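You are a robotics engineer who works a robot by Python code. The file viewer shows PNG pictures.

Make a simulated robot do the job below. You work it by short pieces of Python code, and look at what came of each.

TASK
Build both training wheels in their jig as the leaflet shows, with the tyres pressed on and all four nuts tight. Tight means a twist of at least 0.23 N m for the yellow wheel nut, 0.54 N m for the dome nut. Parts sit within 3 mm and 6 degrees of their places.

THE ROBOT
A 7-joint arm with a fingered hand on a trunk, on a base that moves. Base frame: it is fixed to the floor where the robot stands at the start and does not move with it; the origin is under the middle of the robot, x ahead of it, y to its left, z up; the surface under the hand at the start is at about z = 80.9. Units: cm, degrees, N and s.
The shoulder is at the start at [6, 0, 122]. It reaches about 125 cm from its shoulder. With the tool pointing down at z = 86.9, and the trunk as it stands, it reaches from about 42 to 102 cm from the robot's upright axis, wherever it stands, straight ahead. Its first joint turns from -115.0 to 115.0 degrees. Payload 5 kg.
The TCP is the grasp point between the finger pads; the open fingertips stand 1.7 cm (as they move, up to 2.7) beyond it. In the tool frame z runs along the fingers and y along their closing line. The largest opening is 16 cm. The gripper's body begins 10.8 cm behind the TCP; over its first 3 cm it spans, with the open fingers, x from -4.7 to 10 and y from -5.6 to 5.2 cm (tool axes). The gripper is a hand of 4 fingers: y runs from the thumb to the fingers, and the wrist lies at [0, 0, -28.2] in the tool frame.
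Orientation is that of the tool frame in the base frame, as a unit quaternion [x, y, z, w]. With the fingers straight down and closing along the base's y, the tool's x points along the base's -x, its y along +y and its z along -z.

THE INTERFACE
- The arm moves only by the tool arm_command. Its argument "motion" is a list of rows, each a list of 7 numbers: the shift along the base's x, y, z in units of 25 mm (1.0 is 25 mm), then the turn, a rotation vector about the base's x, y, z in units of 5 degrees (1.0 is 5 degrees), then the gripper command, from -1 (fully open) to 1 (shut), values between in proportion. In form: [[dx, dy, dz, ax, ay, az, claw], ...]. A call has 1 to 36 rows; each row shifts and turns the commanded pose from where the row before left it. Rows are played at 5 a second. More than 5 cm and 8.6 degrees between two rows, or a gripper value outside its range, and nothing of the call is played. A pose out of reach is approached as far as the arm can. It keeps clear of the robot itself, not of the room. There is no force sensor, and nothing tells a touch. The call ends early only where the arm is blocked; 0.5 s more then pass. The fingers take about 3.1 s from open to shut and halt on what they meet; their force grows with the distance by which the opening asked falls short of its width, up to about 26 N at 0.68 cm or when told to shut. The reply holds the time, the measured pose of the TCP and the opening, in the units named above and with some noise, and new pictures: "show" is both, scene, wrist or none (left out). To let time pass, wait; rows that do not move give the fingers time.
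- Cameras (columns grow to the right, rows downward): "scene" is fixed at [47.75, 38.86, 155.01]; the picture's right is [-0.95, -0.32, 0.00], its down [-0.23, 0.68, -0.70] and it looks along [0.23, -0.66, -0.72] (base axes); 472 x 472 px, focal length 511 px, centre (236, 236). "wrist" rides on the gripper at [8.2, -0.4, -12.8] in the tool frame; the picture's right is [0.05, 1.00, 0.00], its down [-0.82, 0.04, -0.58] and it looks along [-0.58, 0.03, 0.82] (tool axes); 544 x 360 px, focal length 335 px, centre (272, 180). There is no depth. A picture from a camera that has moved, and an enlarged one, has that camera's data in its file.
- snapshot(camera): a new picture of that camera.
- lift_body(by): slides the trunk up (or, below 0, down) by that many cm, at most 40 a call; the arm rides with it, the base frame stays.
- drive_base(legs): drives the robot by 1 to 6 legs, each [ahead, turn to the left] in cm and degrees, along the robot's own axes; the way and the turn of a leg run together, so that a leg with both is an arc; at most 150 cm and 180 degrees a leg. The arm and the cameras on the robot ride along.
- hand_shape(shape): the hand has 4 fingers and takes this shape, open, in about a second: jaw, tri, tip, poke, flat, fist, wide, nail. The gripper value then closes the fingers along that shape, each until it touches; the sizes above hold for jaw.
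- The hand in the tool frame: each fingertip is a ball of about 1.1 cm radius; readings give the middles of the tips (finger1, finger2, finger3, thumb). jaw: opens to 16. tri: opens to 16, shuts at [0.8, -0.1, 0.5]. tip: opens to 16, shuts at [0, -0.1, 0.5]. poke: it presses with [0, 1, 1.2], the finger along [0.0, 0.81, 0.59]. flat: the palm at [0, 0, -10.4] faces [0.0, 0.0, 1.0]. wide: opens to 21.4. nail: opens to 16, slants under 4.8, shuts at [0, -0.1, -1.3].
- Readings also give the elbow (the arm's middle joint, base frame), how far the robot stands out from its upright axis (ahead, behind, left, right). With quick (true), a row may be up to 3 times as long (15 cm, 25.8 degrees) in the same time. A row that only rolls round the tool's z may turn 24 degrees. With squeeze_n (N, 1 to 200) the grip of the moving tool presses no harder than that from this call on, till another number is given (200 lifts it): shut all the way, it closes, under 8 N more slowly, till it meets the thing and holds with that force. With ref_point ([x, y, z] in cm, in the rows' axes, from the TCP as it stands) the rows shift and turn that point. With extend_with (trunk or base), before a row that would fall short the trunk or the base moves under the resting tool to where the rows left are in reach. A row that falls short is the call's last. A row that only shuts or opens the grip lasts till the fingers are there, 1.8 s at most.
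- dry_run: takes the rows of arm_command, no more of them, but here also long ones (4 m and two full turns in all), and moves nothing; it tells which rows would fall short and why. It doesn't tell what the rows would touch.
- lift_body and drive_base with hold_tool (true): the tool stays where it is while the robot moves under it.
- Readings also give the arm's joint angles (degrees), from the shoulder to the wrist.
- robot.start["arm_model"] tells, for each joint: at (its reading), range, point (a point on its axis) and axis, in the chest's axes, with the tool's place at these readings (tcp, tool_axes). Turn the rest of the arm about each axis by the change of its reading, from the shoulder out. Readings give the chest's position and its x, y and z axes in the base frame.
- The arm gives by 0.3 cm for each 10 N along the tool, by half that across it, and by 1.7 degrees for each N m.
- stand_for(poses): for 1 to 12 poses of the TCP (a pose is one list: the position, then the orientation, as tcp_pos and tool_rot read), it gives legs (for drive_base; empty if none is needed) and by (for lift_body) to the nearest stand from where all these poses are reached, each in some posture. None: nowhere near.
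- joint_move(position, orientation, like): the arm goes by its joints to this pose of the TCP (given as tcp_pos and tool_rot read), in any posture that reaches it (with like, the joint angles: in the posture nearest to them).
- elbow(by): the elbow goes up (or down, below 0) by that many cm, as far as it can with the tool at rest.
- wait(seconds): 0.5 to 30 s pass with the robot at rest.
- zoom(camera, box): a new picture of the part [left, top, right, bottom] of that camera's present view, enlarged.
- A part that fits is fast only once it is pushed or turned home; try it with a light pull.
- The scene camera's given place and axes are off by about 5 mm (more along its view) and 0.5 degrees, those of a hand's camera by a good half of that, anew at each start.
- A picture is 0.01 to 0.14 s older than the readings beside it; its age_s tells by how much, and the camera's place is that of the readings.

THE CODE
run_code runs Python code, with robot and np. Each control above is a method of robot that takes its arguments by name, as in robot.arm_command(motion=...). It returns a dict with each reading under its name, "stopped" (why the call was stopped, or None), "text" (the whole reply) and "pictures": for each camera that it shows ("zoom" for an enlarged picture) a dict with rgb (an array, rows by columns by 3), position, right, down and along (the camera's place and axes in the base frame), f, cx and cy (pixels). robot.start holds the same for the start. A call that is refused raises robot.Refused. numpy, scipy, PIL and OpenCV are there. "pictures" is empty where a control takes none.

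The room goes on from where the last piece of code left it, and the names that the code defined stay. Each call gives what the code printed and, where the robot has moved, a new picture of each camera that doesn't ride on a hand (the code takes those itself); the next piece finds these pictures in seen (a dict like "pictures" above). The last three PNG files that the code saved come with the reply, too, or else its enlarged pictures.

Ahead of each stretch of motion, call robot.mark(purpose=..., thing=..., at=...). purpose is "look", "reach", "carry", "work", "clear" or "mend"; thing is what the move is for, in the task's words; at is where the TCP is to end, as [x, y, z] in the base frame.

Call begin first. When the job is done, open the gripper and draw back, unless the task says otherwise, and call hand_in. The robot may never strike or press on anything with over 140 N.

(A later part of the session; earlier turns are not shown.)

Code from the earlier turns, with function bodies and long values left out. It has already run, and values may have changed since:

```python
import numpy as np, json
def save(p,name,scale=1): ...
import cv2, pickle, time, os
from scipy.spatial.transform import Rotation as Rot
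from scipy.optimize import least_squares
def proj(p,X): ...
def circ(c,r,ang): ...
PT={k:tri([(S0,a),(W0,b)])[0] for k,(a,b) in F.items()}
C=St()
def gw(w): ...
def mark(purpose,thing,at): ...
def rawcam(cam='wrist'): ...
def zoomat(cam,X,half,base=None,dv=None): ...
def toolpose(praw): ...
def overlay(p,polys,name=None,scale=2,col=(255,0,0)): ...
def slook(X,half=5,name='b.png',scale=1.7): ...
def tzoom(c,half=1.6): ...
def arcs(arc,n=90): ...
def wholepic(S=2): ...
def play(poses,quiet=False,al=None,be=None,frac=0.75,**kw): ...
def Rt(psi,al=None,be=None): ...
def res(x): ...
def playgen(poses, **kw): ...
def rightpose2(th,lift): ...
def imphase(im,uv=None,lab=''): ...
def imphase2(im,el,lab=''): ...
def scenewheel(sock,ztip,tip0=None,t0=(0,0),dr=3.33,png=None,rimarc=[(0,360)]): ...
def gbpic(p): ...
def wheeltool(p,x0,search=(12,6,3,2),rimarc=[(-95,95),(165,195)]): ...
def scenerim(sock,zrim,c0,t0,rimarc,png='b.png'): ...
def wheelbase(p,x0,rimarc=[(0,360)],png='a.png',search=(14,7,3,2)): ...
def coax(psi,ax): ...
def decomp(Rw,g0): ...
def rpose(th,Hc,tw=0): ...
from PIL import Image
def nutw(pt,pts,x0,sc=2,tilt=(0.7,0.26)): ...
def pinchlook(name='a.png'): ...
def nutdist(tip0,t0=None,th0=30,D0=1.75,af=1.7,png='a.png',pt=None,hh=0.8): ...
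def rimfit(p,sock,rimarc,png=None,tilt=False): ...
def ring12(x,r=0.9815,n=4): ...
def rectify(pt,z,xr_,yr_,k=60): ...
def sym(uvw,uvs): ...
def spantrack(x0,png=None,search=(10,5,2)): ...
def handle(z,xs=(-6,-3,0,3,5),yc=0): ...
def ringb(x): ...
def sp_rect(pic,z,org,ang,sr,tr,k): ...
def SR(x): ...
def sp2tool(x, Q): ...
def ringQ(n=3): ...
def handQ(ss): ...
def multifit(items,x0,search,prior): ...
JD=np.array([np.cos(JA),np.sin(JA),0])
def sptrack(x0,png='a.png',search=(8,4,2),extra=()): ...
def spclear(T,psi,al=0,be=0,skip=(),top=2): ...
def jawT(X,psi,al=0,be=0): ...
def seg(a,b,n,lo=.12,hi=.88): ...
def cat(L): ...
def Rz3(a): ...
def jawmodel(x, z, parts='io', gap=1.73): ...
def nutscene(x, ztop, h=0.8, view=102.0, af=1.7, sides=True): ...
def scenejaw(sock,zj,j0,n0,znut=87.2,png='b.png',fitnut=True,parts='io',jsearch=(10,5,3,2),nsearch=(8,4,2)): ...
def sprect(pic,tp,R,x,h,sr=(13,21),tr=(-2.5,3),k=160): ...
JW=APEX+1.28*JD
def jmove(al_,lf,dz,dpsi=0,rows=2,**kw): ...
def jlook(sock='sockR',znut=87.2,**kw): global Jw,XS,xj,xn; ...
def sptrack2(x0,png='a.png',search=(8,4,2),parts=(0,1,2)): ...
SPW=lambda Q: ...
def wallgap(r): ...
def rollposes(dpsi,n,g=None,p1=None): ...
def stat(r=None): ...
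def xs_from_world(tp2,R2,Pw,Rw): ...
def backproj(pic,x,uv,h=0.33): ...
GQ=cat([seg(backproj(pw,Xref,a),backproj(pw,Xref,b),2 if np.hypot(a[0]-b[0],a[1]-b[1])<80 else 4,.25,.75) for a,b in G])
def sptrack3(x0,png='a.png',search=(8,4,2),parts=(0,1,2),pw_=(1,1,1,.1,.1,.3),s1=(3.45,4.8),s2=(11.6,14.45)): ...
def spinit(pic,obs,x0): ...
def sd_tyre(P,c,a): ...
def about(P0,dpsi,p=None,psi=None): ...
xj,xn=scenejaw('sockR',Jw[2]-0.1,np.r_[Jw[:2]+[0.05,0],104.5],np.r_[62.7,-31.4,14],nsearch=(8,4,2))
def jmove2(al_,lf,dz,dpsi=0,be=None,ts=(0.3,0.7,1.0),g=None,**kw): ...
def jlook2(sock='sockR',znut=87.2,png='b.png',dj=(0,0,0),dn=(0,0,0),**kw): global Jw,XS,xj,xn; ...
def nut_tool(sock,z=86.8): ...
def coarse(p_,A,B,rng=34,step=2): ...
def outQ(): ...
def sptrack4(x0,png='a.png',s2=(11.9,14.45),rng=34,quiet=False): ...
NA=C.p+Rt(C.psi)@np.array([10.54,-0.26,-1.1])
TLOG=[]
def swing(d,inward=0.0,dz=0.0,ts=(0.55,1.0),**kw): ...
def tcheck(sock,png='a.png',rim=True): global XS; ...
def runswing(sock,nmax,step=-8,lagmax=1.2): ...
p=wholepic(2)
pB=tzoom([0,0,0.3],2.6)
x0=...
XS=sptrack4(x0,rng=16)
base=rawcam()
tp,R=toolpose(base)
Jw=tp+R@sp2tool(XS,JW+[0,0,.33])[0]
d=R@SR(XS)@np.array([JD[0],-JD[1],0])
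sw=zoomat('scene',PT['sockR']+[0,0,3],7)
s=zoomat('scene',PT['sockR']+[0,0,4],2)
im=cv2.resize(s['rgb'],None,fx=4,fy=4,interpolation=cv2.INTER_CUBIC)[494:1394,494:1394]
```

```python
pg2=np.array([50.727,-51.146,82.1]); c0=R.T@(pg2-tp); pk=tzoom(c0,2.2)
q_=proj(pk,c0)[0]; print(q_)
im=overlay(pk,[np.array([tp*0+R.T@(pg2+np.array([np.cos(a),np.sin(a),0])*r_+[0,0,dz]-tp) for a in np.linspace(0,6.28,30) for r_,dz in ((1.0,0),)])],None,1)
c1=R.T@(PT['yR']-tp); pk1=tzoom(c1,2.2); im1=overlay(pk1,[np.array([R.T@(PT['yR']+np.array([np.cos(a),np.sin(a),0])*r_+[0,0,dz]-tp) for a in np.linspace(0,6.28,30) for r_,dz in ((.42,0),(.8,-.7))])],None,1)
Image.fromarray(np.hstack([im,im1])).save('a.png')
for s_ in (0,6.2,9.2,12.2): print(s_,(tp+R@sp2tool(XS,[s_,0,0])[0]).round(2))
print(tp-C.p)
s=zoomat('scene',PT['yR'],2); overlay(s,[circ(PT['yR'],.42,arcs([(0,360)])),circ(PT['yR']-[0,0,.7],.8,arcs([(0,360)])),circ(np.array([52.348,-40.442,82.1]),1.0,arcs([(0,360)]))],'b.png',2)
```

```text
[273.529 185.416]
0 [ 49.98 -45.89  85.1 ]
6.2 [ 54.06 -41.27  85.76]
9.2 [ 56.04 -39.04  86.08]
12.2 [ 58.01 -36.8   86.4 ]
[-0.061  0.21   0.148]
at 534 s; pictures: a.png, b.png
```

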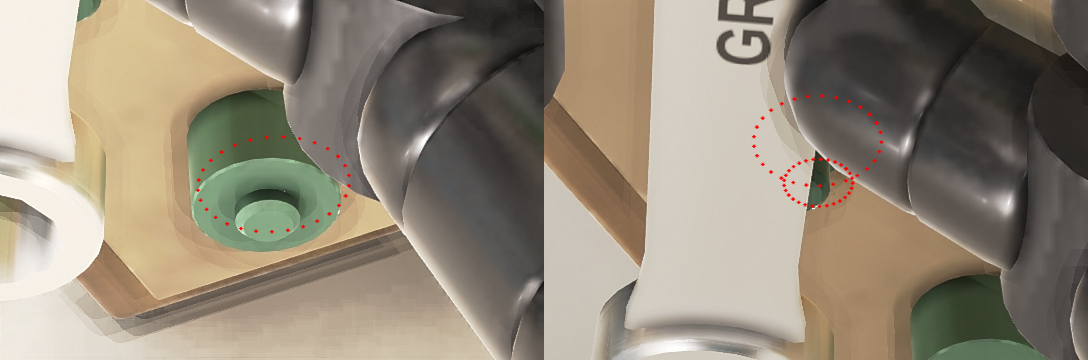

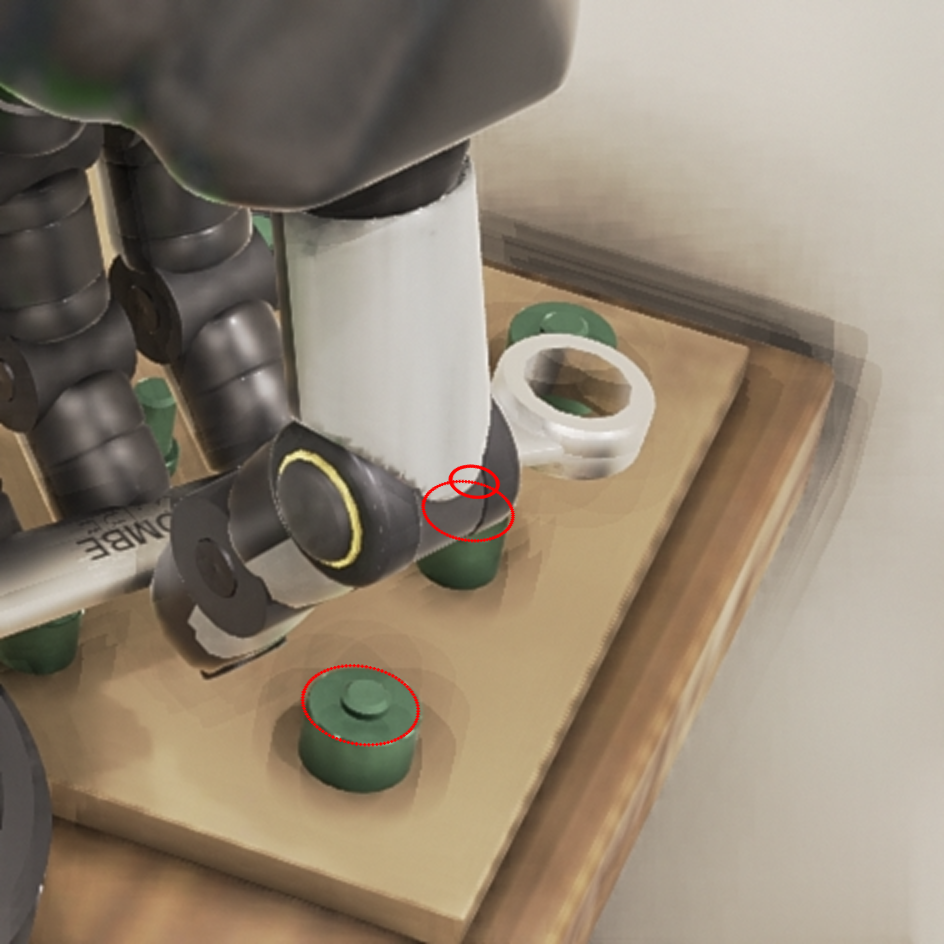

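```python
Jc=C.p+Rt(C.psi)@sp2tool(XS,JW+0.5*JD)[0]
def pitchabout(P0,dpitch,dpsi,dbe_extra,adv,ts):
    gen=[]; hx=Rt(C.psi,0,0)[:,0]; hy=Rt(C.psi,0,0)[:,1]
    for t in ts:
        Rp=Rot.from_rotvec(np.radians(dpitch*t)*hy).as_matrix(); T=P0+Rz3(dpsi*t)@(Rp@(C.p-P0)+hx*adv*t)
        gen.append((T,C.psi+dpsi*t,C.al,C.be+(dpitch+dbe_extra)*t,C.g))
    return gen
gen=pitchabout(Jc,5.3,2.0,4.0,0.12,(0.2,0.5,0.8,1.0)); print(gen[-1])
mark('mend','spanner',gen[-1][0])
playgen(gen); print(C.last['fingertips'])
p=wholepic(2); save(p,'a.png',1)
s=slook(C.p+[1,0,0],10,'b.png',2)
```

```text
(array([ 56.481, -39.466,  85.419]), np.float64(-127.79193324700339), 0, 5.800000000000001, 0.9375)
t=535.2 cmd=[ 56.481 -39.466  85.419] psi=-127.8 err=[-0.061 -0.124  0.211] dpsi=-0.21 tilt=[ 4.47 -3.42] w=0.31 j=[54.3, 48.7, 17.6, 106.1, -16.1, 27.9, 9.9] 
[[3.04, 1.43, 0.83], [-0.04, 1.4, 0.67], [-2.94, 1.3, 0.6], [0.03, -1.83, 0.5]]
at 535 s; pictures: scene, a.png, b.png
```

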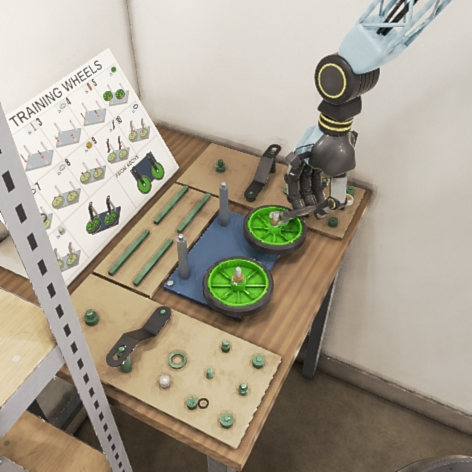

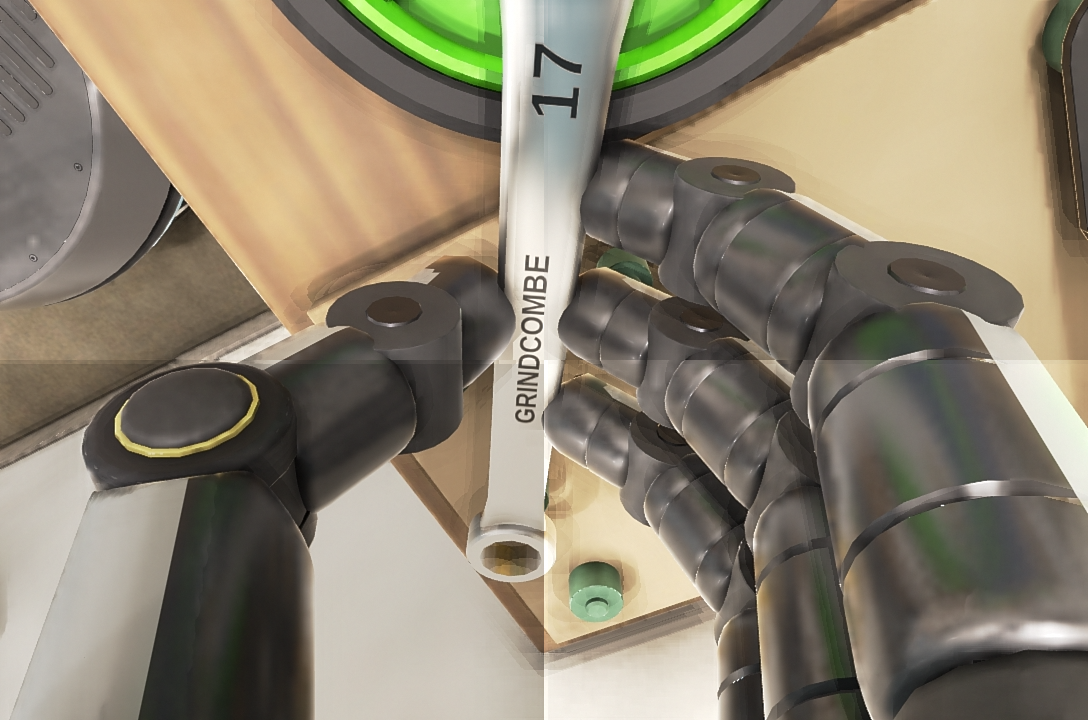

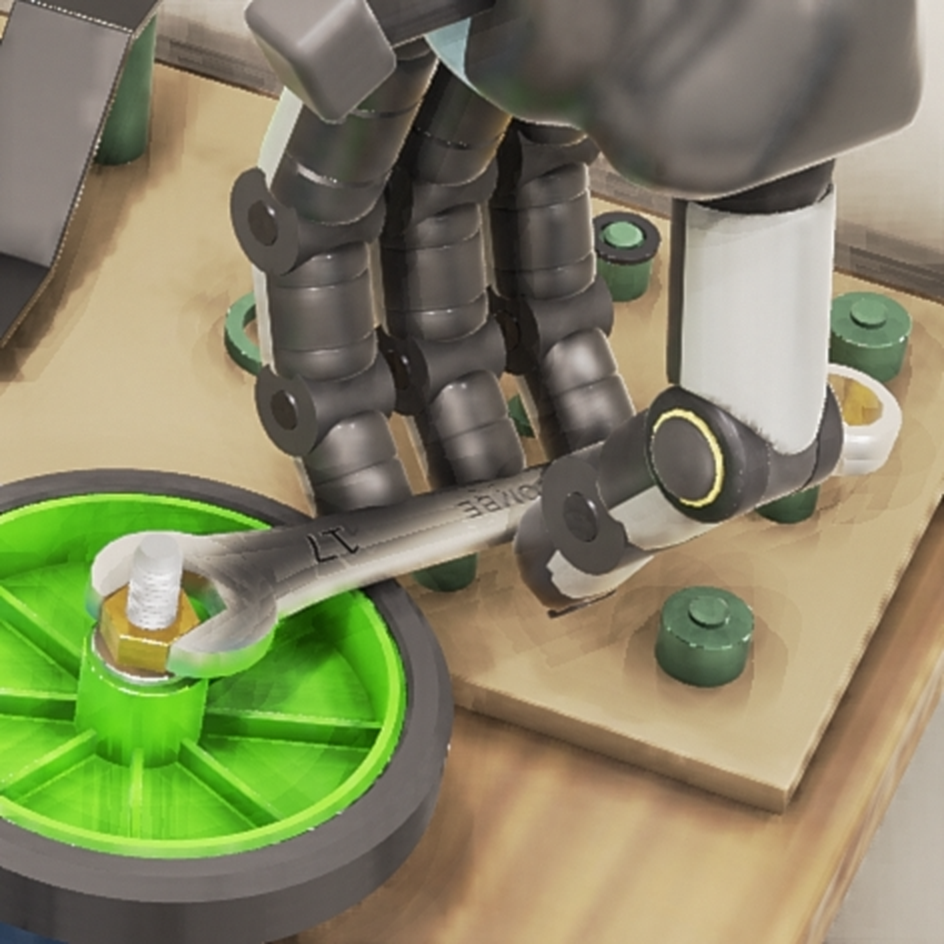

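```python
def spworld(ss=(0,6.2,9.2,12.2,18.8)):
    global tp,R
    base=rawcam(); tp,R=toolpose(base)
    for s_ in ss: print('  s',s_,'tool',sp2tool(XS,[s_,0,0])[0].round(2),'base',(tp+R@sp2tool(XS,[s_,0,0])[0]).round(2))
    print('  pitch',np.degrees(np.arcsin((R@SR(XS))[2,0])).round(1),'cam-cmd',(tp-C.p).round(2))
x0=spinit(p,[((0,0,.55),(511,558)),((0,1.42,.5),(466,551)),((0,-1.42,.5),(556,558)),((13.79,-.38,.33),(577,119)),((14.99,.42,.33),(537,45)),((10.85,.27,.33),(526,254)),((10.85,-.25,.33),(548,255))],[0,0,0,0,8,0])
XS=sptrack4(x0,rng=16); spworld()
s=zoomat('scene',PT['sockR']+[0,0,4],2); im=cv2.resize(s['rgb'],None,fx=4,fy=4,interpolation=cv2.INTER_CUBIC)[494:1394,494:1394]; Image.fromarray(im).save('b.png')
```

```text
[ 0.15 -0.12  0.6   2.24  5.05 -1.13] 3.8
spanner [ 0.2   -0.113  0.405  2.159  5.422 -1.395] rms 0.14 jaw [ 9.75  -0.141 -0.491]
  s 0 tool [-9.   -0.46  1.28] base [ 50.62 -46.25  83.43]
  s 6.2 tool [-2.83 -0.23  0.69] base [ 54.53 -41.59  84.62]
  s 9.2 tool [ 0.15 -0.12  0.41] base [ 56.43 -39.34  85.2 ]
  s 12.2 tool [ 3.13 -0.    0.13] base [ 58.32 -37.09  85.78]
  s 18.8 tool [ 9.7   0.24 -0.5 ] base [ 62.49 -32.13  87.05]
  pitch 11.1 cam-cmd [-0.08 -0.09  0.18]
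at 535 s; pictures: a.png, b.png
```

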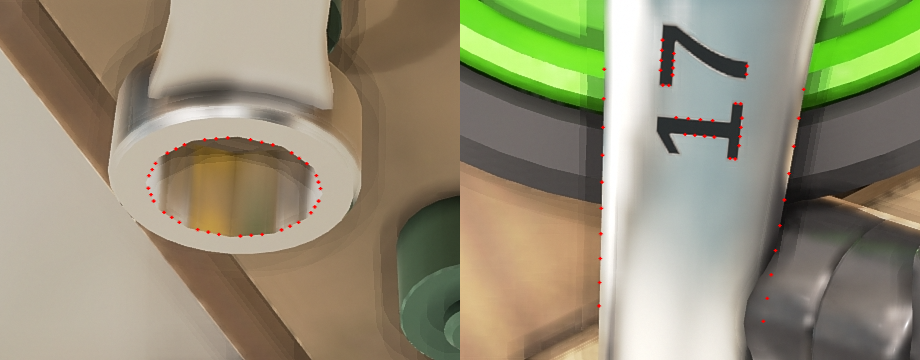

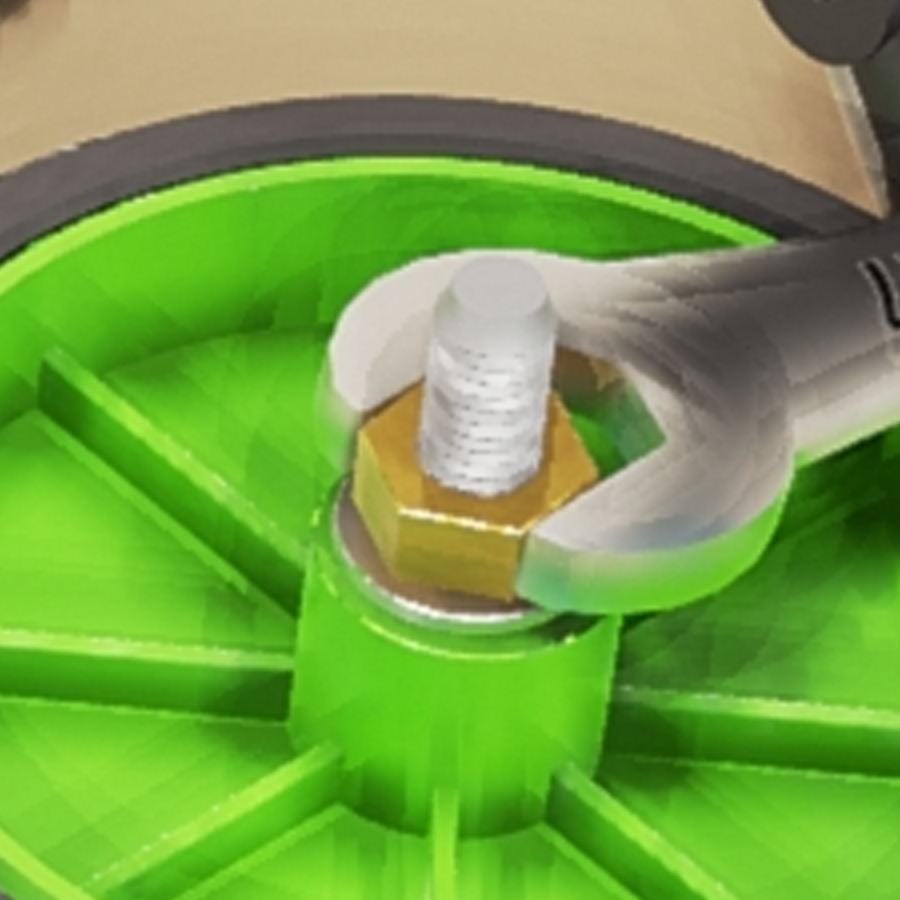

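```python
q=C.p+Rt(C.psi)@np.array([-0.1,0,1.0])
playgen([(C.p+(q-C.p)*t,C.psi,0,C.be+2.0*t,C.g) for t in (0.3,0.65,1.0)]); print(C.last['fingertips'])
p=wholepic(2); save(p,'c.png',1)
XS=sptrack4(XS+[0.1,0,-0.95,0,-2,0],rng=50); spworld()
s=slook(C.p+[1,0,0],10,'b.png',2)
```

```text
t=536.2 cmd=[ 56.482 -39.465  84.414] psi=-127.8 err=[-0.072 -0.125  0.146] dpsi=-0.11 tilt=[ 6.3  -4.81] w=0.24 j=[56.7, 50.3, 19.5, 105.8, -15.2, 27.3, 7.8] 
[[3.01, 1.17, 0.66], [-0.07, 1.23, 0.68], [-3.07, 1.2, 0.54], [0.03, -1.57, 0.49]]
spanner [ 0.201  0.072 -0.572  1.87   2.307  2.333] rms 0.26 jaw [ 9.785 -0.003 -0.973]
  s 0 tool [-9.04 -0.23 -0.2 ] base [ 50.88 -46.3   83.51]
  s 6.2 tool [-2.84 -0.03 -0.45] base [ 54.78 -41.61  84.62]
  s 9.2 tool [ 0.15  0.07 -0.57] base [ 56.66 -39.34  85.15]
  s 12.2 tool [ 3.15  0.17 -0.69] base [ 58.55 -37.07  85.69]
  s 18.8 tool [ 9.74  0.38 -0.96] base [ 62.7  -32.08  86.87]
  pitch 10.3 cam-cmd [0.08 0.11 0.15]
at 536 s; pictures: scene, c.png, a.png, b.png
```

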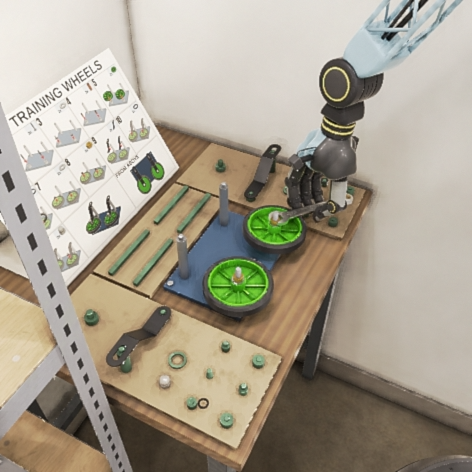

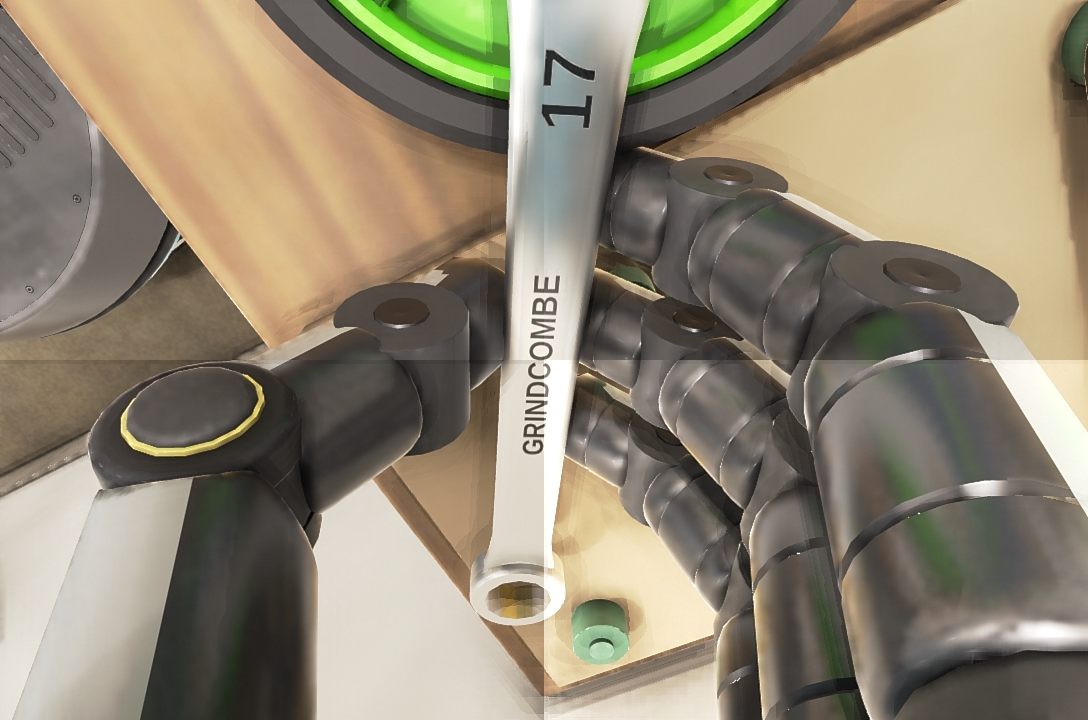

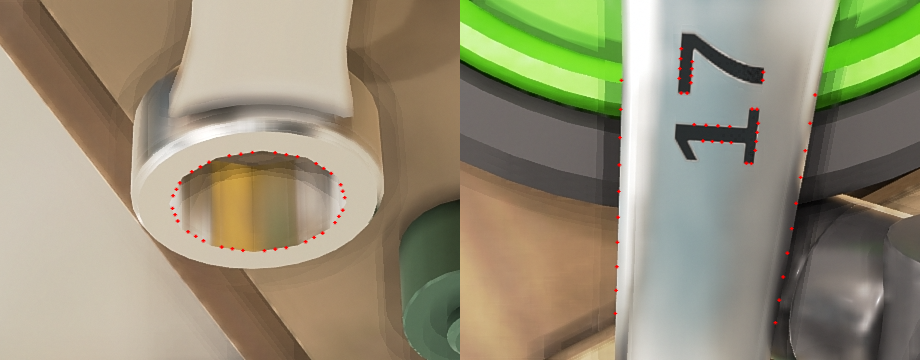

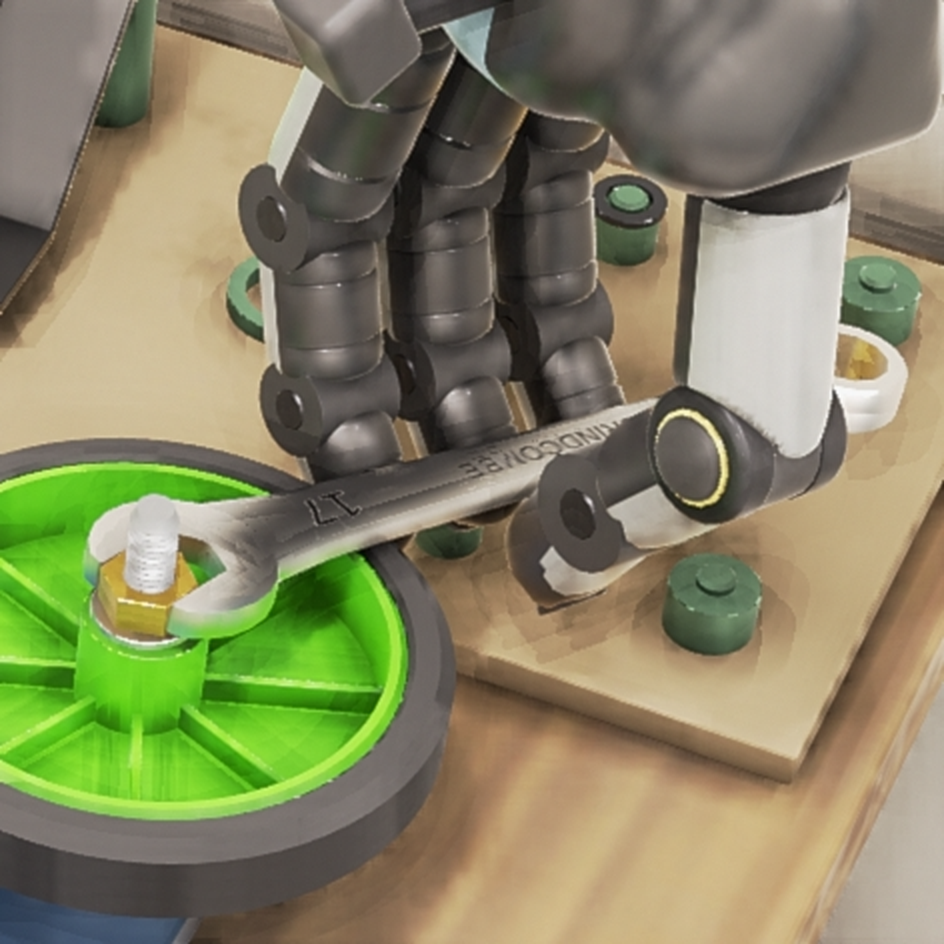

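```python
ax_s=Rt(C.psi)@SR(XS)[:,0]
q=C.p-ax_s*0.45+Rt(C.psi)@np.array([0,0.12,0.06])
playgen([(C.p+(q-C.p)*t,C.psi,0,C.be,C.g) for t in (0.5,1.0)]); print(C.last['fingertips'])
XS=sptrack4(XS+[0.3,-0.1,-0.06,0,0,0],rng=50); spworld((0,9.2,18.8))
s=zoomat('scene',PT['sockR']+[0,0,4],2); im=cv2.resize(s['rgb'],None,fx=4,fy=4,interpolation=cv2.INTER_CUBIC)[494:1394,494:1394]; Image.fromarray(im).save('b.png')
```

```text
t=537.1 cmd=[ 56.299 -39.873  84.275] psi=-127.8 err=[ 0.111 -0.087  0.075] dpsi=-0.11 tilt=[ 6.25 -4.97] w=0.34 j=[57.0, 50.5, 19.4, 105.5, -15.3, 27.3, 7.4] 
[[3.02, 1.23, 0.57], [-0.01, 1.23, 0.65], [-3.07, 1.2, 0.54], [0.03, -1.57, 0.49]]
spanner [ 0.448  0.116 -0.696  1.069  2.435  1.99 ] rms 0.26 jaw [10.029 -0.093 -1.117]
  s 0 tool [-8.79 -0.06 -0.3 ] base [ 51.01 -46.55  83.45]
  s 9.2 tool [ 0.4   0.11 -0.69] base [ 56.69 -39.51  85.1 ]
  s 18.8 tool [ 9.99  0.29 -1.1 ] base [ 62.62 -32.16  86.82]
  pitch 10.3 cam-cmd [0.12 0.2  0.08]
at 537 s; pictures: scene, a.png, b.png
```

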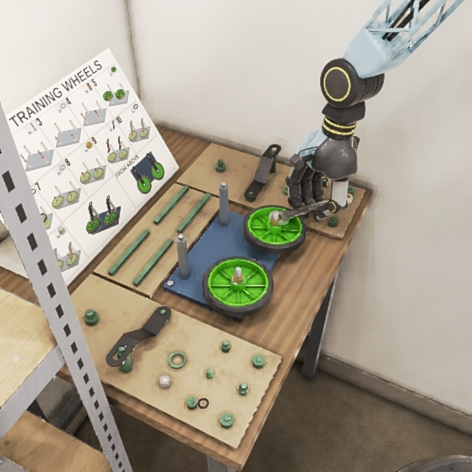

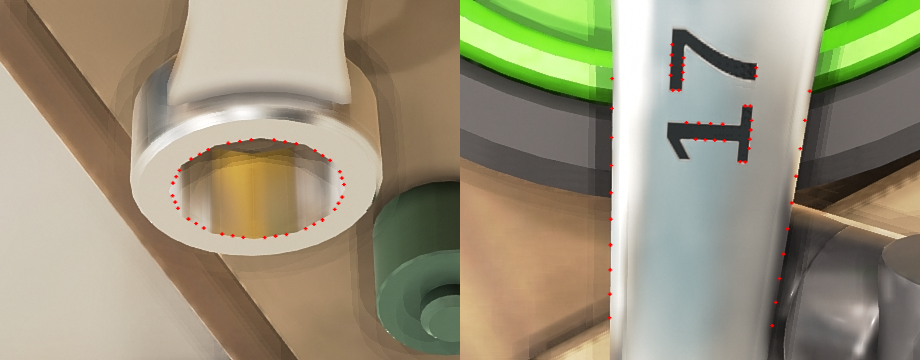

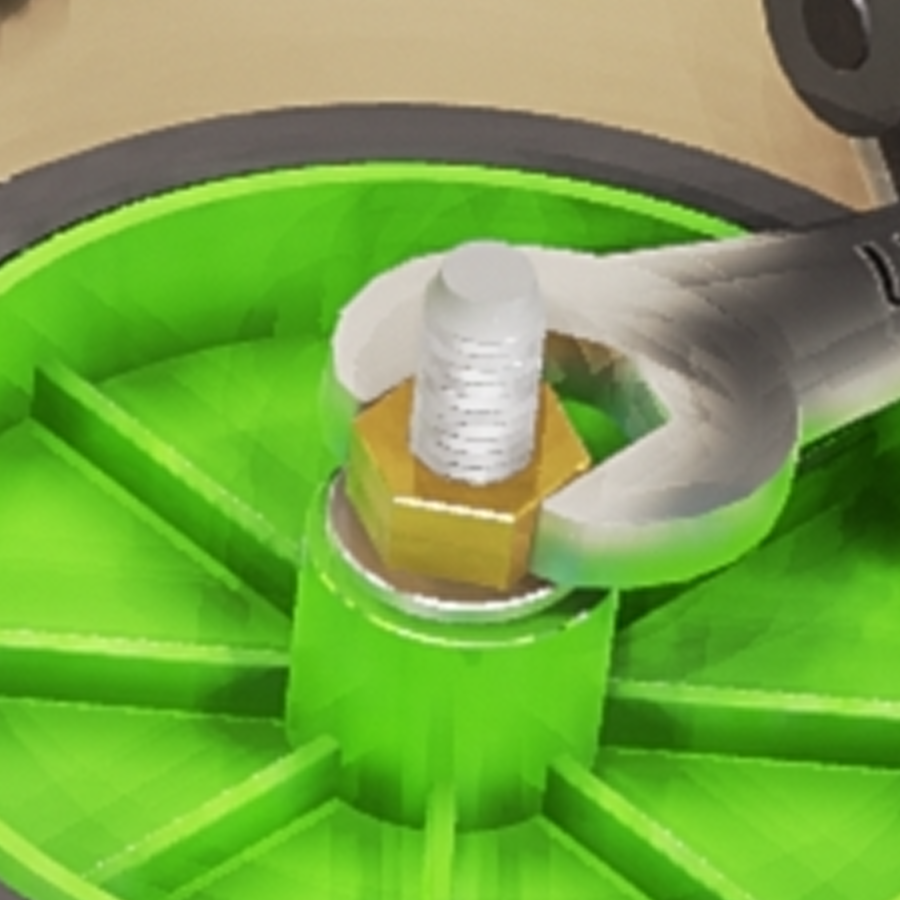

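```python
ax_s=Rt(C.psi)@SR(XS)[:,0]; up=-Rt(C.psi)[:,2]; p0=C.p.copy()
play([(p0+up*0.1,C.psi,gw(1.9)),(p0+up*0.45,C.psi,gw(1.9)),(p0+up*0.55,C.psi,gw(1.9)),(p0+up*0.55-ax_s*0.4,C.psi,gw(1.9)),(p0+up*0.55-ax_s*0.85,C.psi,gw(1.9))],squeeze_n=8); print(C.last['fingertips'])
XS=sptrack4(XS+[0.85,0,0.5,0,0,0],rng=40); spworld((0,7.9,18.8))
s=slook(C.p+[1,0,0],10,'b.png',2)
```

```text
t=538.5 cmd=[ 55.728 -40.583  84.669] psi=-127.8 err=[ 0.042 -0.127  0.071] dpsi=-0.11 tilt=[ 6.25 -4.97] w=1.99 j=[57.9, 50.3, 19.6, 105.4, -15.2, 27.8, 6.6] 
[[2.94, 1.99, 0.8], [0.01, 2.09, 0.77], [-2.97, 2.01, 0.7], [0.11, -2.33, 0.45]]
spanner [ 1.275 -0.049 -0.256  1.77   2.375  2.192] rms 0.08 jaw [10.858 -0.14  -0.668]
  s 0 tool [-7.96 -0.33  0.13] base [ 50.68 -46.55  83.48]
  s 7.9 tool [-0.07 -0.09 -0.2 ] base [ 55.64 -40.57  84.91]
  s 18.8 tool [10.81  0.25 -0.65] base [ 62.47 -32.3   86.87]
  pitch 10.4 cam-cmd [0.04 0.04 0.05]
at 539 s; pictures: scene, a.png, b.png
```

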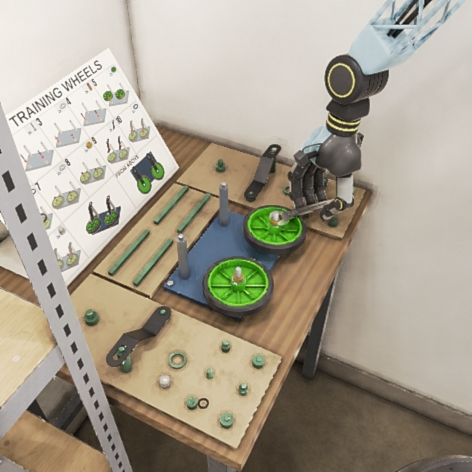

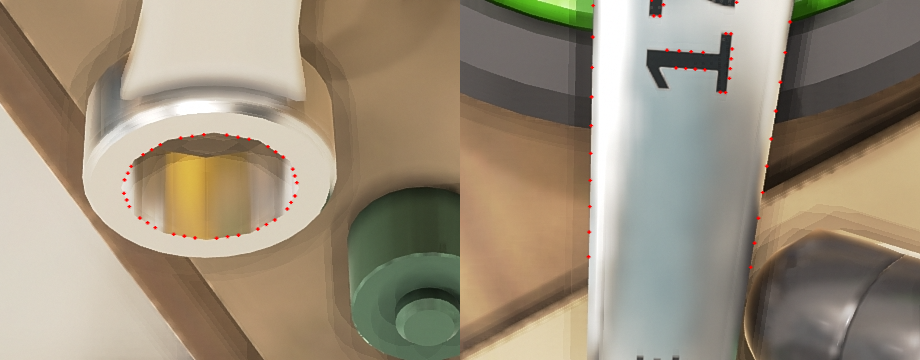

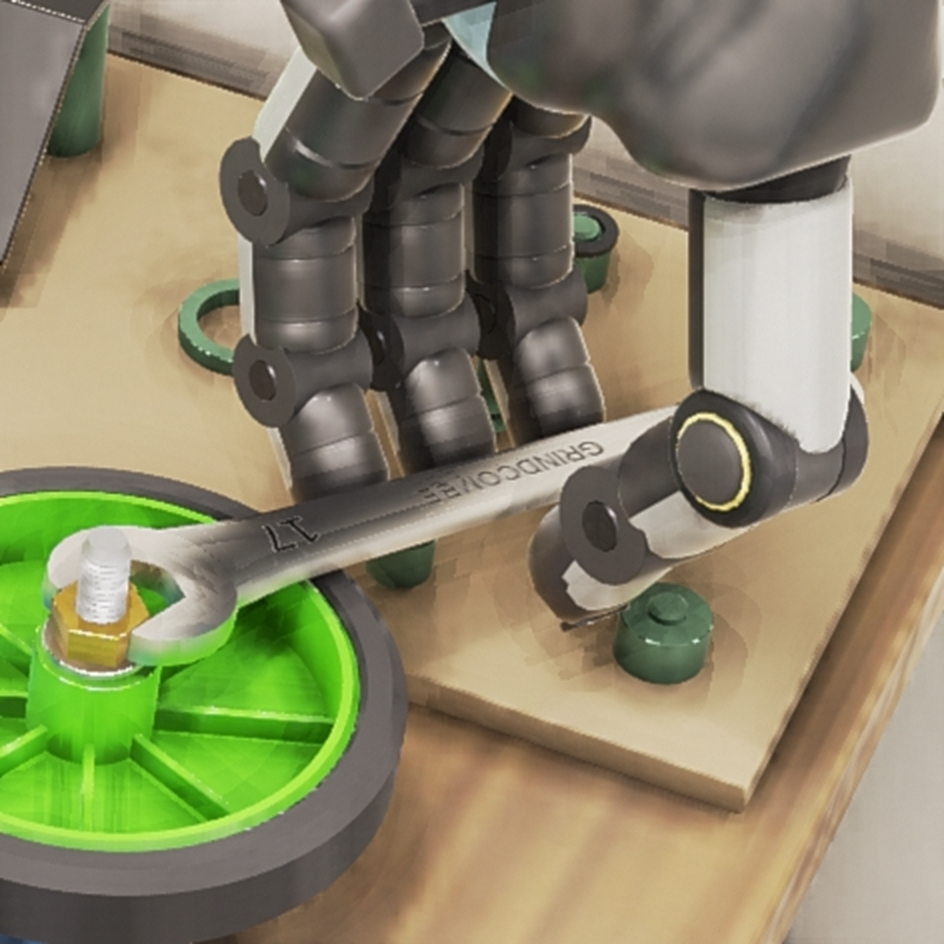

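```python
import inspect
p=wholepic(2); save(p,'a.png',1)
slook(np.array([57,-38,85]),12,'b.png',1.7)
s=robot.snapshot(camera='scene')['pictures']['scene']; Image.fromarray(s['rgb']).resize((944,944)).save('c.png')
print(C.p,C.psi,C.al,C.be,C.g); print(C.last['fingertips'],C.last['opening'] if 'opening' in C.last else None); print(C.last.keys())
XS=sptrack4(XS,png=None); spworld()
```

```text
[ 55.728 -40.583  84.669] -127.79193324700339 0.0 7.800000000000001 0.7625
[[2.94, 1.99, 0.8], [0.01, 2.09, 0.77], [-2.97, 2.01, 0.7], [0.11, -2.33, 0.45]] None
dict_keys(['stopped', 'text', 't', 'tcp_pos', 'tool_rot', 'width', 'shape', 'fingertips', 'joint angles', 'elbow', "joints allow a turn about the tool's z of", 'trunk travel left (down, up)', 'robot x, y, heading', 'stands out', 'chest position', 'chest axes', 'pictures'])
spanner [ 1.275 -0.049 -0.256  1.763  2.381  2.188] rms 0.12 jaw [10.858 -0.142 -0.669]
  s 0 tool [-7.96 -0.33  0.13] base [ 50.68 -46.55  83.48]
  s 6.2 tool [-1.77 -0.14 -0.13] base [ 54.57 -41.85  84.6 ]
  s 9.2 tool [ 1.23 -0.05 -0.25] base [ 56.45 -39.58  85.14]
  s 12.2 tool [ 4.22  0.04 -0.38] base [ 58.33 -37.31  85.68]
  s 18.8 tool [10.81  0.24 -0.65] base [ 62.47 -32.3   86.87]
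  pitch 10.4 cam-cmd [0.04 0.04 0.05]
at 539 s; pictures: a.png, b.png, c.png
```

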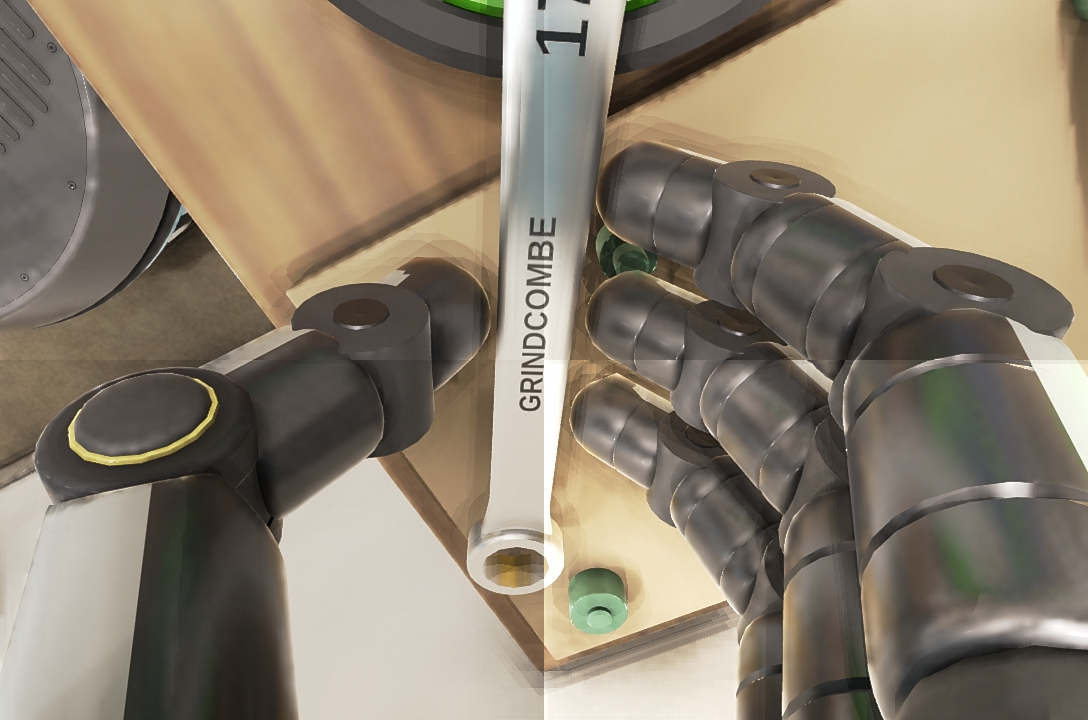

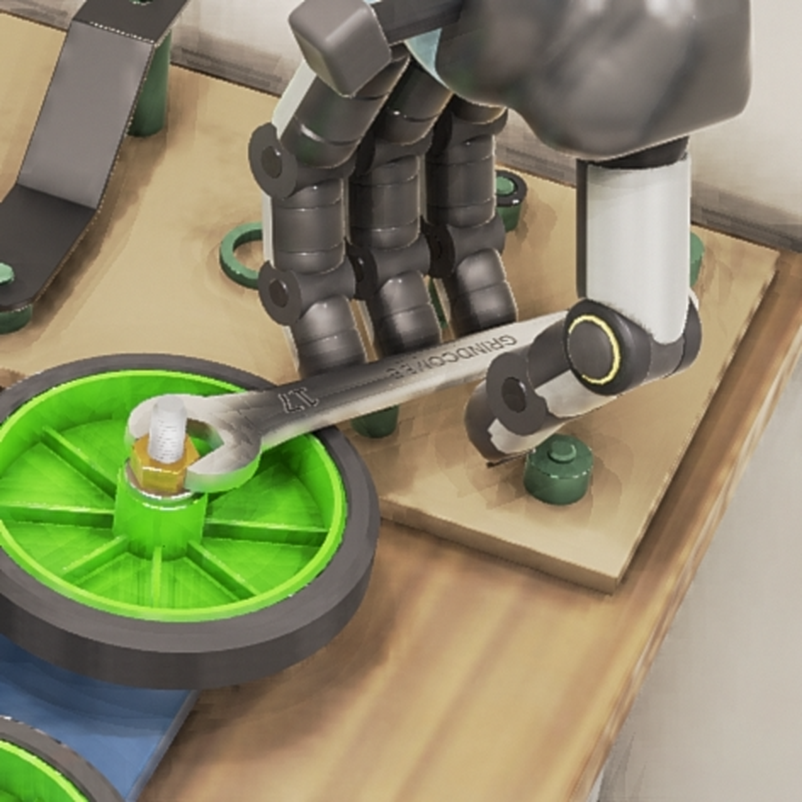

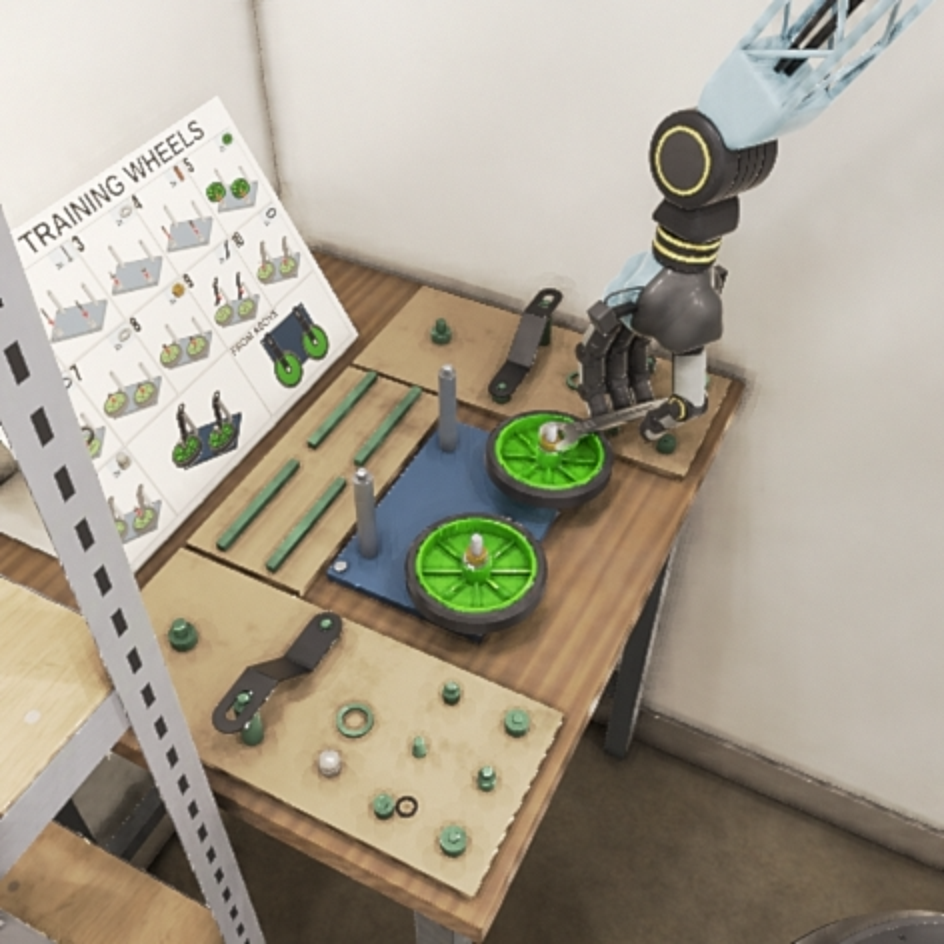

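```python
Rw=Rt(C.psi,C.al,C.be); p0=C.p.copy(); T=p0+Rw@np.array([0,0,0.5])
print(T)
robot.mark(purpose='mend',thing='spanner',at=[float(v) for v in T])
g1=gw(0.15)
gen=[(p0+(T-p0)*t,C.psi,C.al,C.be,gw(w)) for t,w in [(0.25,1.3),(0.6,0.7),(0.9,0.3),(1.0,0.15),(1.0,0.15)]]
r=playgen(gen,squeeze_n=8); print(r['fingertips'],r['width']); stat()
x0=XS.copy(); x0[2]-=0.45
XS=sptrack4(x0,png='a.png'); spworld()
slook(np.array([58,-37,85]),9,'b.png',1.7)
save(wholepic(2),'c.png',1)
```

```text
[ 55.77  -40.529  84.174]
t=540.0 cmd=[ 55.77  -40.529  84.174] psi=-127.8 err=[-0.08  -0.171  0.036] dpsi=-0.11 tilt=[ 6.25 -4.97] w=1.18 j=[57.7, 50.7, 19.4, 105.4, -15.3, 27.4, 6.6] 
[[3.01, 1.37, 0.44], [0.04, 1.48, 0.53], [-2.98, 1.46, 0.68], [-0.02, -1.49, 0.15]] 1.18
  elbow [29.33, -34.05, 150.7] wall gap 19.2 chest [-0.05, -0.14, 121.98] out [63.2, 31.0, 35.0, 50.1]
spanner [ 1.213  0.203 -0.858  1.364  0.949 -2.081] rms 0.24 jaw [10.803  0.044 -1.003]
  s 0 tool [-8.03 -0.02 -0.71] base [ 50.87 -46.96  83.94]
  s 6.2 tool [-1.84  0.13 -0.81] base [ 54.75 -42.22  84.89]
  s 9.2 tool [ 1.16  0.2  -0.86] base [ 56.63 -39.92  85.35]
  s 12.2 tool [ 4.16  0.27 -0.91] base [ 58.51 -37.63  85.81]
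  s 18.8 tool [10.76  0.43 -1.02] base [ 62.64 -32.58  86.82]
  pitch 8.8 cam-cmd [ 0.07 -0.08  0.17]
at 540 s; pictures: scene, a.png, b.png, c.png
```

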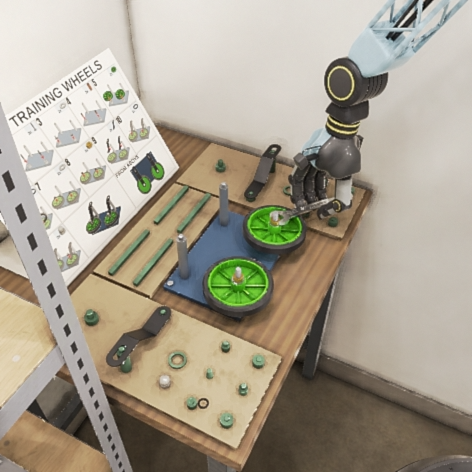

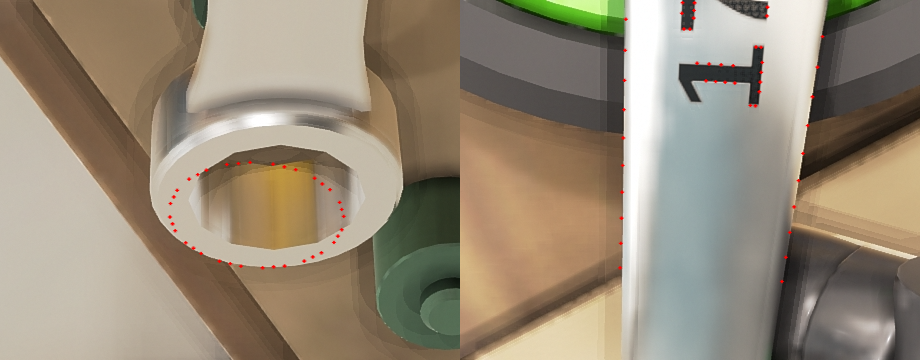

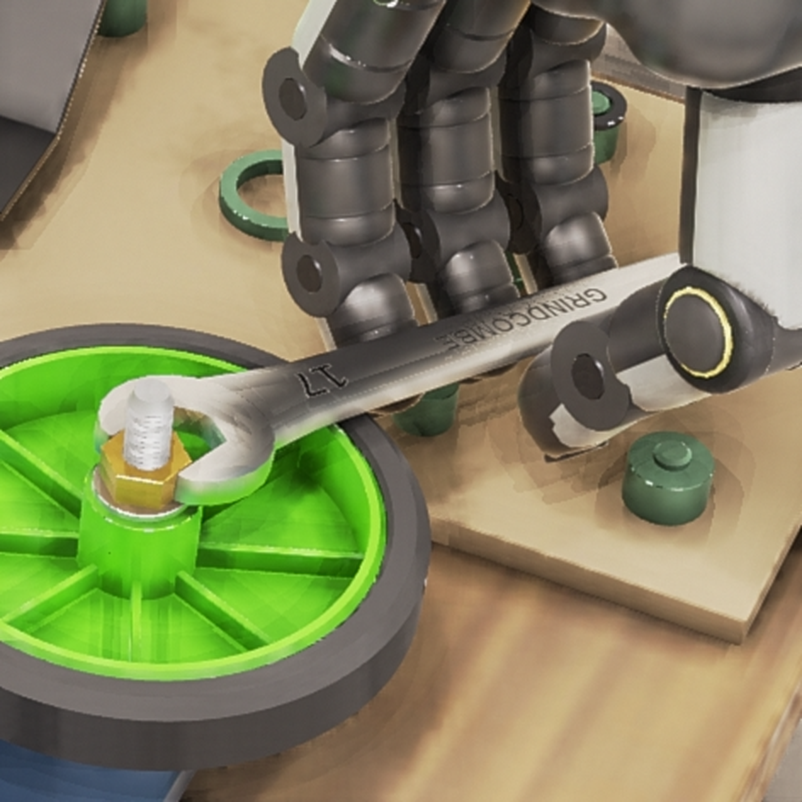

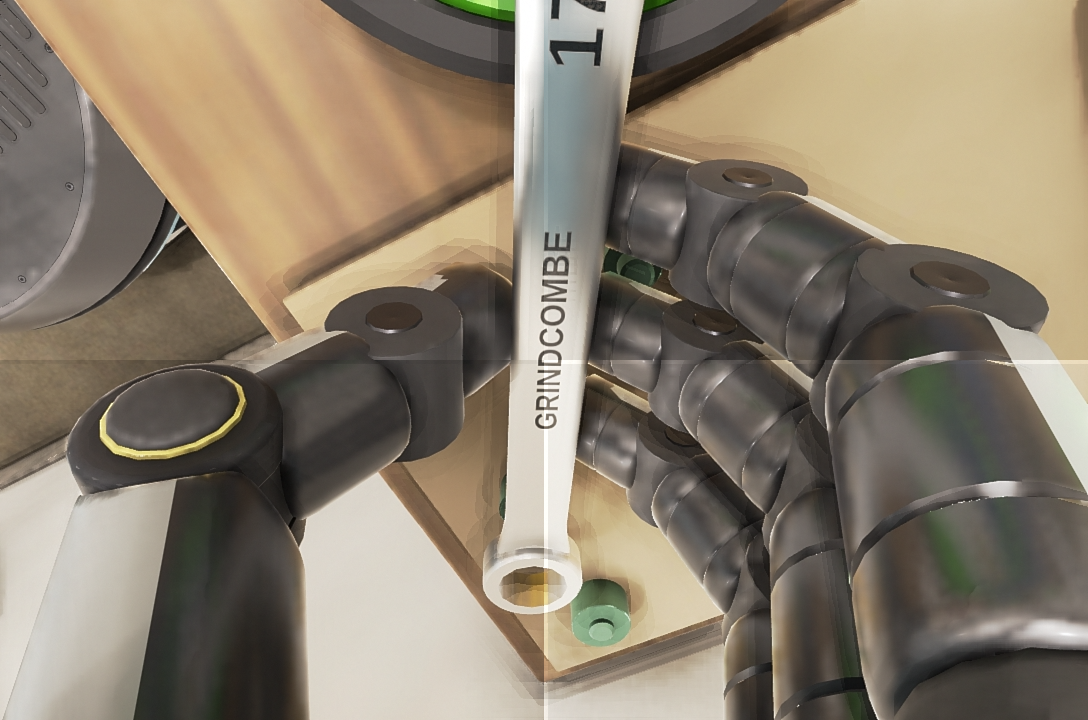

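```python
x0=XS.copy(); x0[1]=0.13; x0[2]=-0.65; x0[3]=1.6; x0[4]=2.4; x0[5]=0
XS=sptrack4(x0,png='a.png',rng=16); spworld()
print(xj,xn)
```

```text
spanner [ 1.224  0.12  -0.791  2.339  1.928 -2.888] rms 0.36 jaw [10.811  0.124 -1.094]
  s 0 tool [-8.01 -0.26 -0.48] base [ 50.72 -46.77  83.72]
  s 6.2 tool [-1.82 -0.   -0.69] base [ 54.67 -42.11  84.77]
  s 9.2 tool [ 1.17  0.12 -0.79] base [ 56.58 -39.86  85.28]
  s 12.2 tool [ 4.17  0.24 -0.89] base [ 58.49 -37.6   85.79]
  s 18.8 tool [10.76  0.51 -1.11] base [ 62.7  -32.64  86.92]
  pitch 9.8 cam-cmd [ 0.07 -0.08  0.17]
[ 62.85  -31.886 103.921] [ 62.723 -31.417  13.848]
at 540 s; pictures: a.png
```

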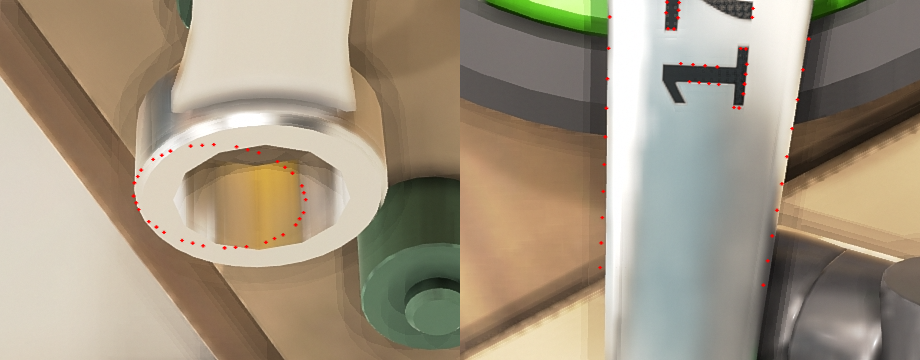

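```python
def sptrack5(x0,png='a.png',s2=(11.9,14.45),rng=60,quiet=False):
    x0=np.array(x0,float); RQ=ringQ(); HQ=cat([handQ(np.linspace(*s2,10)),GQ])
    p1=tzoom(sp2tool(x0,(0,0,.55))[0],2.4); p2=tzoom(sp2tool(x0,(13.4,0,0))[0],1.9)
    Q=cat([RQ,RQ,outQ()]); d1=coarse(p1,sp2tool(x0,Q[0]),sp2tool(x0,Q[1]),rng); d2=coarse(p2,sp2tool(x0,GQ[0]),sp2tool(x0,GQ[1]),rng)
    t1=proj(p1,sp2tool(x0,(0,0,.55)))[0]+d1; t2=proj(p2,sp2tool(x0,(14.3,0,.33)))[0]+d2
    o=least_squares(lambda x:np.r_[proj(p1,sp2tool(x,(0,0,.55)))[0]-t1,proj(p2,sp2tool(x,(14.3,0,.33)))[0]-t2,(x-x0)*[1,1,3,.1,.1,3]],x0); x1=o.x
    items=[(p1,lambda x:(sp2tool(x,RQ[0]),sp2tool(x,RQ[1]))),(p2,lambda x:(sp2tool(x,HQ[0]),sp2tool(x,HQ[1])))]
    x,rms=multifit(items,x1,(5,3,2),lambda x:(x-x1)*np.array([1,1,1,.1,.1,.05]))
    if not quiet: print('spanner',x.round(3),'rms',round(rms,2),'jaw',sp2tool(x,JW)[0].round(3),d1,d2)
    if png: Image.fromarray(np.hstack([overlay(p_,[m(x)[0]],None,1)[:,40:500] for p_,m in items])).save(png)
    return x
x0=np.array([1.22,0.2,-0.8,1.3,1.9,0.]); XS=sptrack5(x0); spworld()
xj,xn=scenejaw('sockR',87.25,[62.45,-32.55,65],[62.72,-31.42,-25])
```

```text
spanner [ 1.231  0.269 -0.809  0.469  2.07   1.041] rms 0.23 jaw [10.812 -0.04  -1.162] [16 -2] [0 0]
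  s 0 tool [-8.01  0.19 -0.47] base [ 51.07 -47.05  83.71]
  s 6.2 tool [-1.82  0.24 -0.7 ] base [ 54.87 -42.26  84.78]
  s 9.2 tool [ 1.18  0.27 -0.81] base [ 56.7  -39.94  85.3 ]
  s 12.2 tool [ 4.18  0.29 -0.92] base [ 58.54 -37.63  85.82]
  s 18.8 tool [10.77  0.35 -1.15] base [ 62.57 -32.53  86.96]
  pitch 9.9 cam-cmd [ 0.07 -0.08  0.17]
jaw [ 62.409 -31.802  58.56 ] 0.41 nut [ 62.732 -31.242 -32.145] 0.67 | nut in jaw frame (along, left) [0.646 0.017] angle -0.7
at 540 s; pictures: a.png, b.png
```

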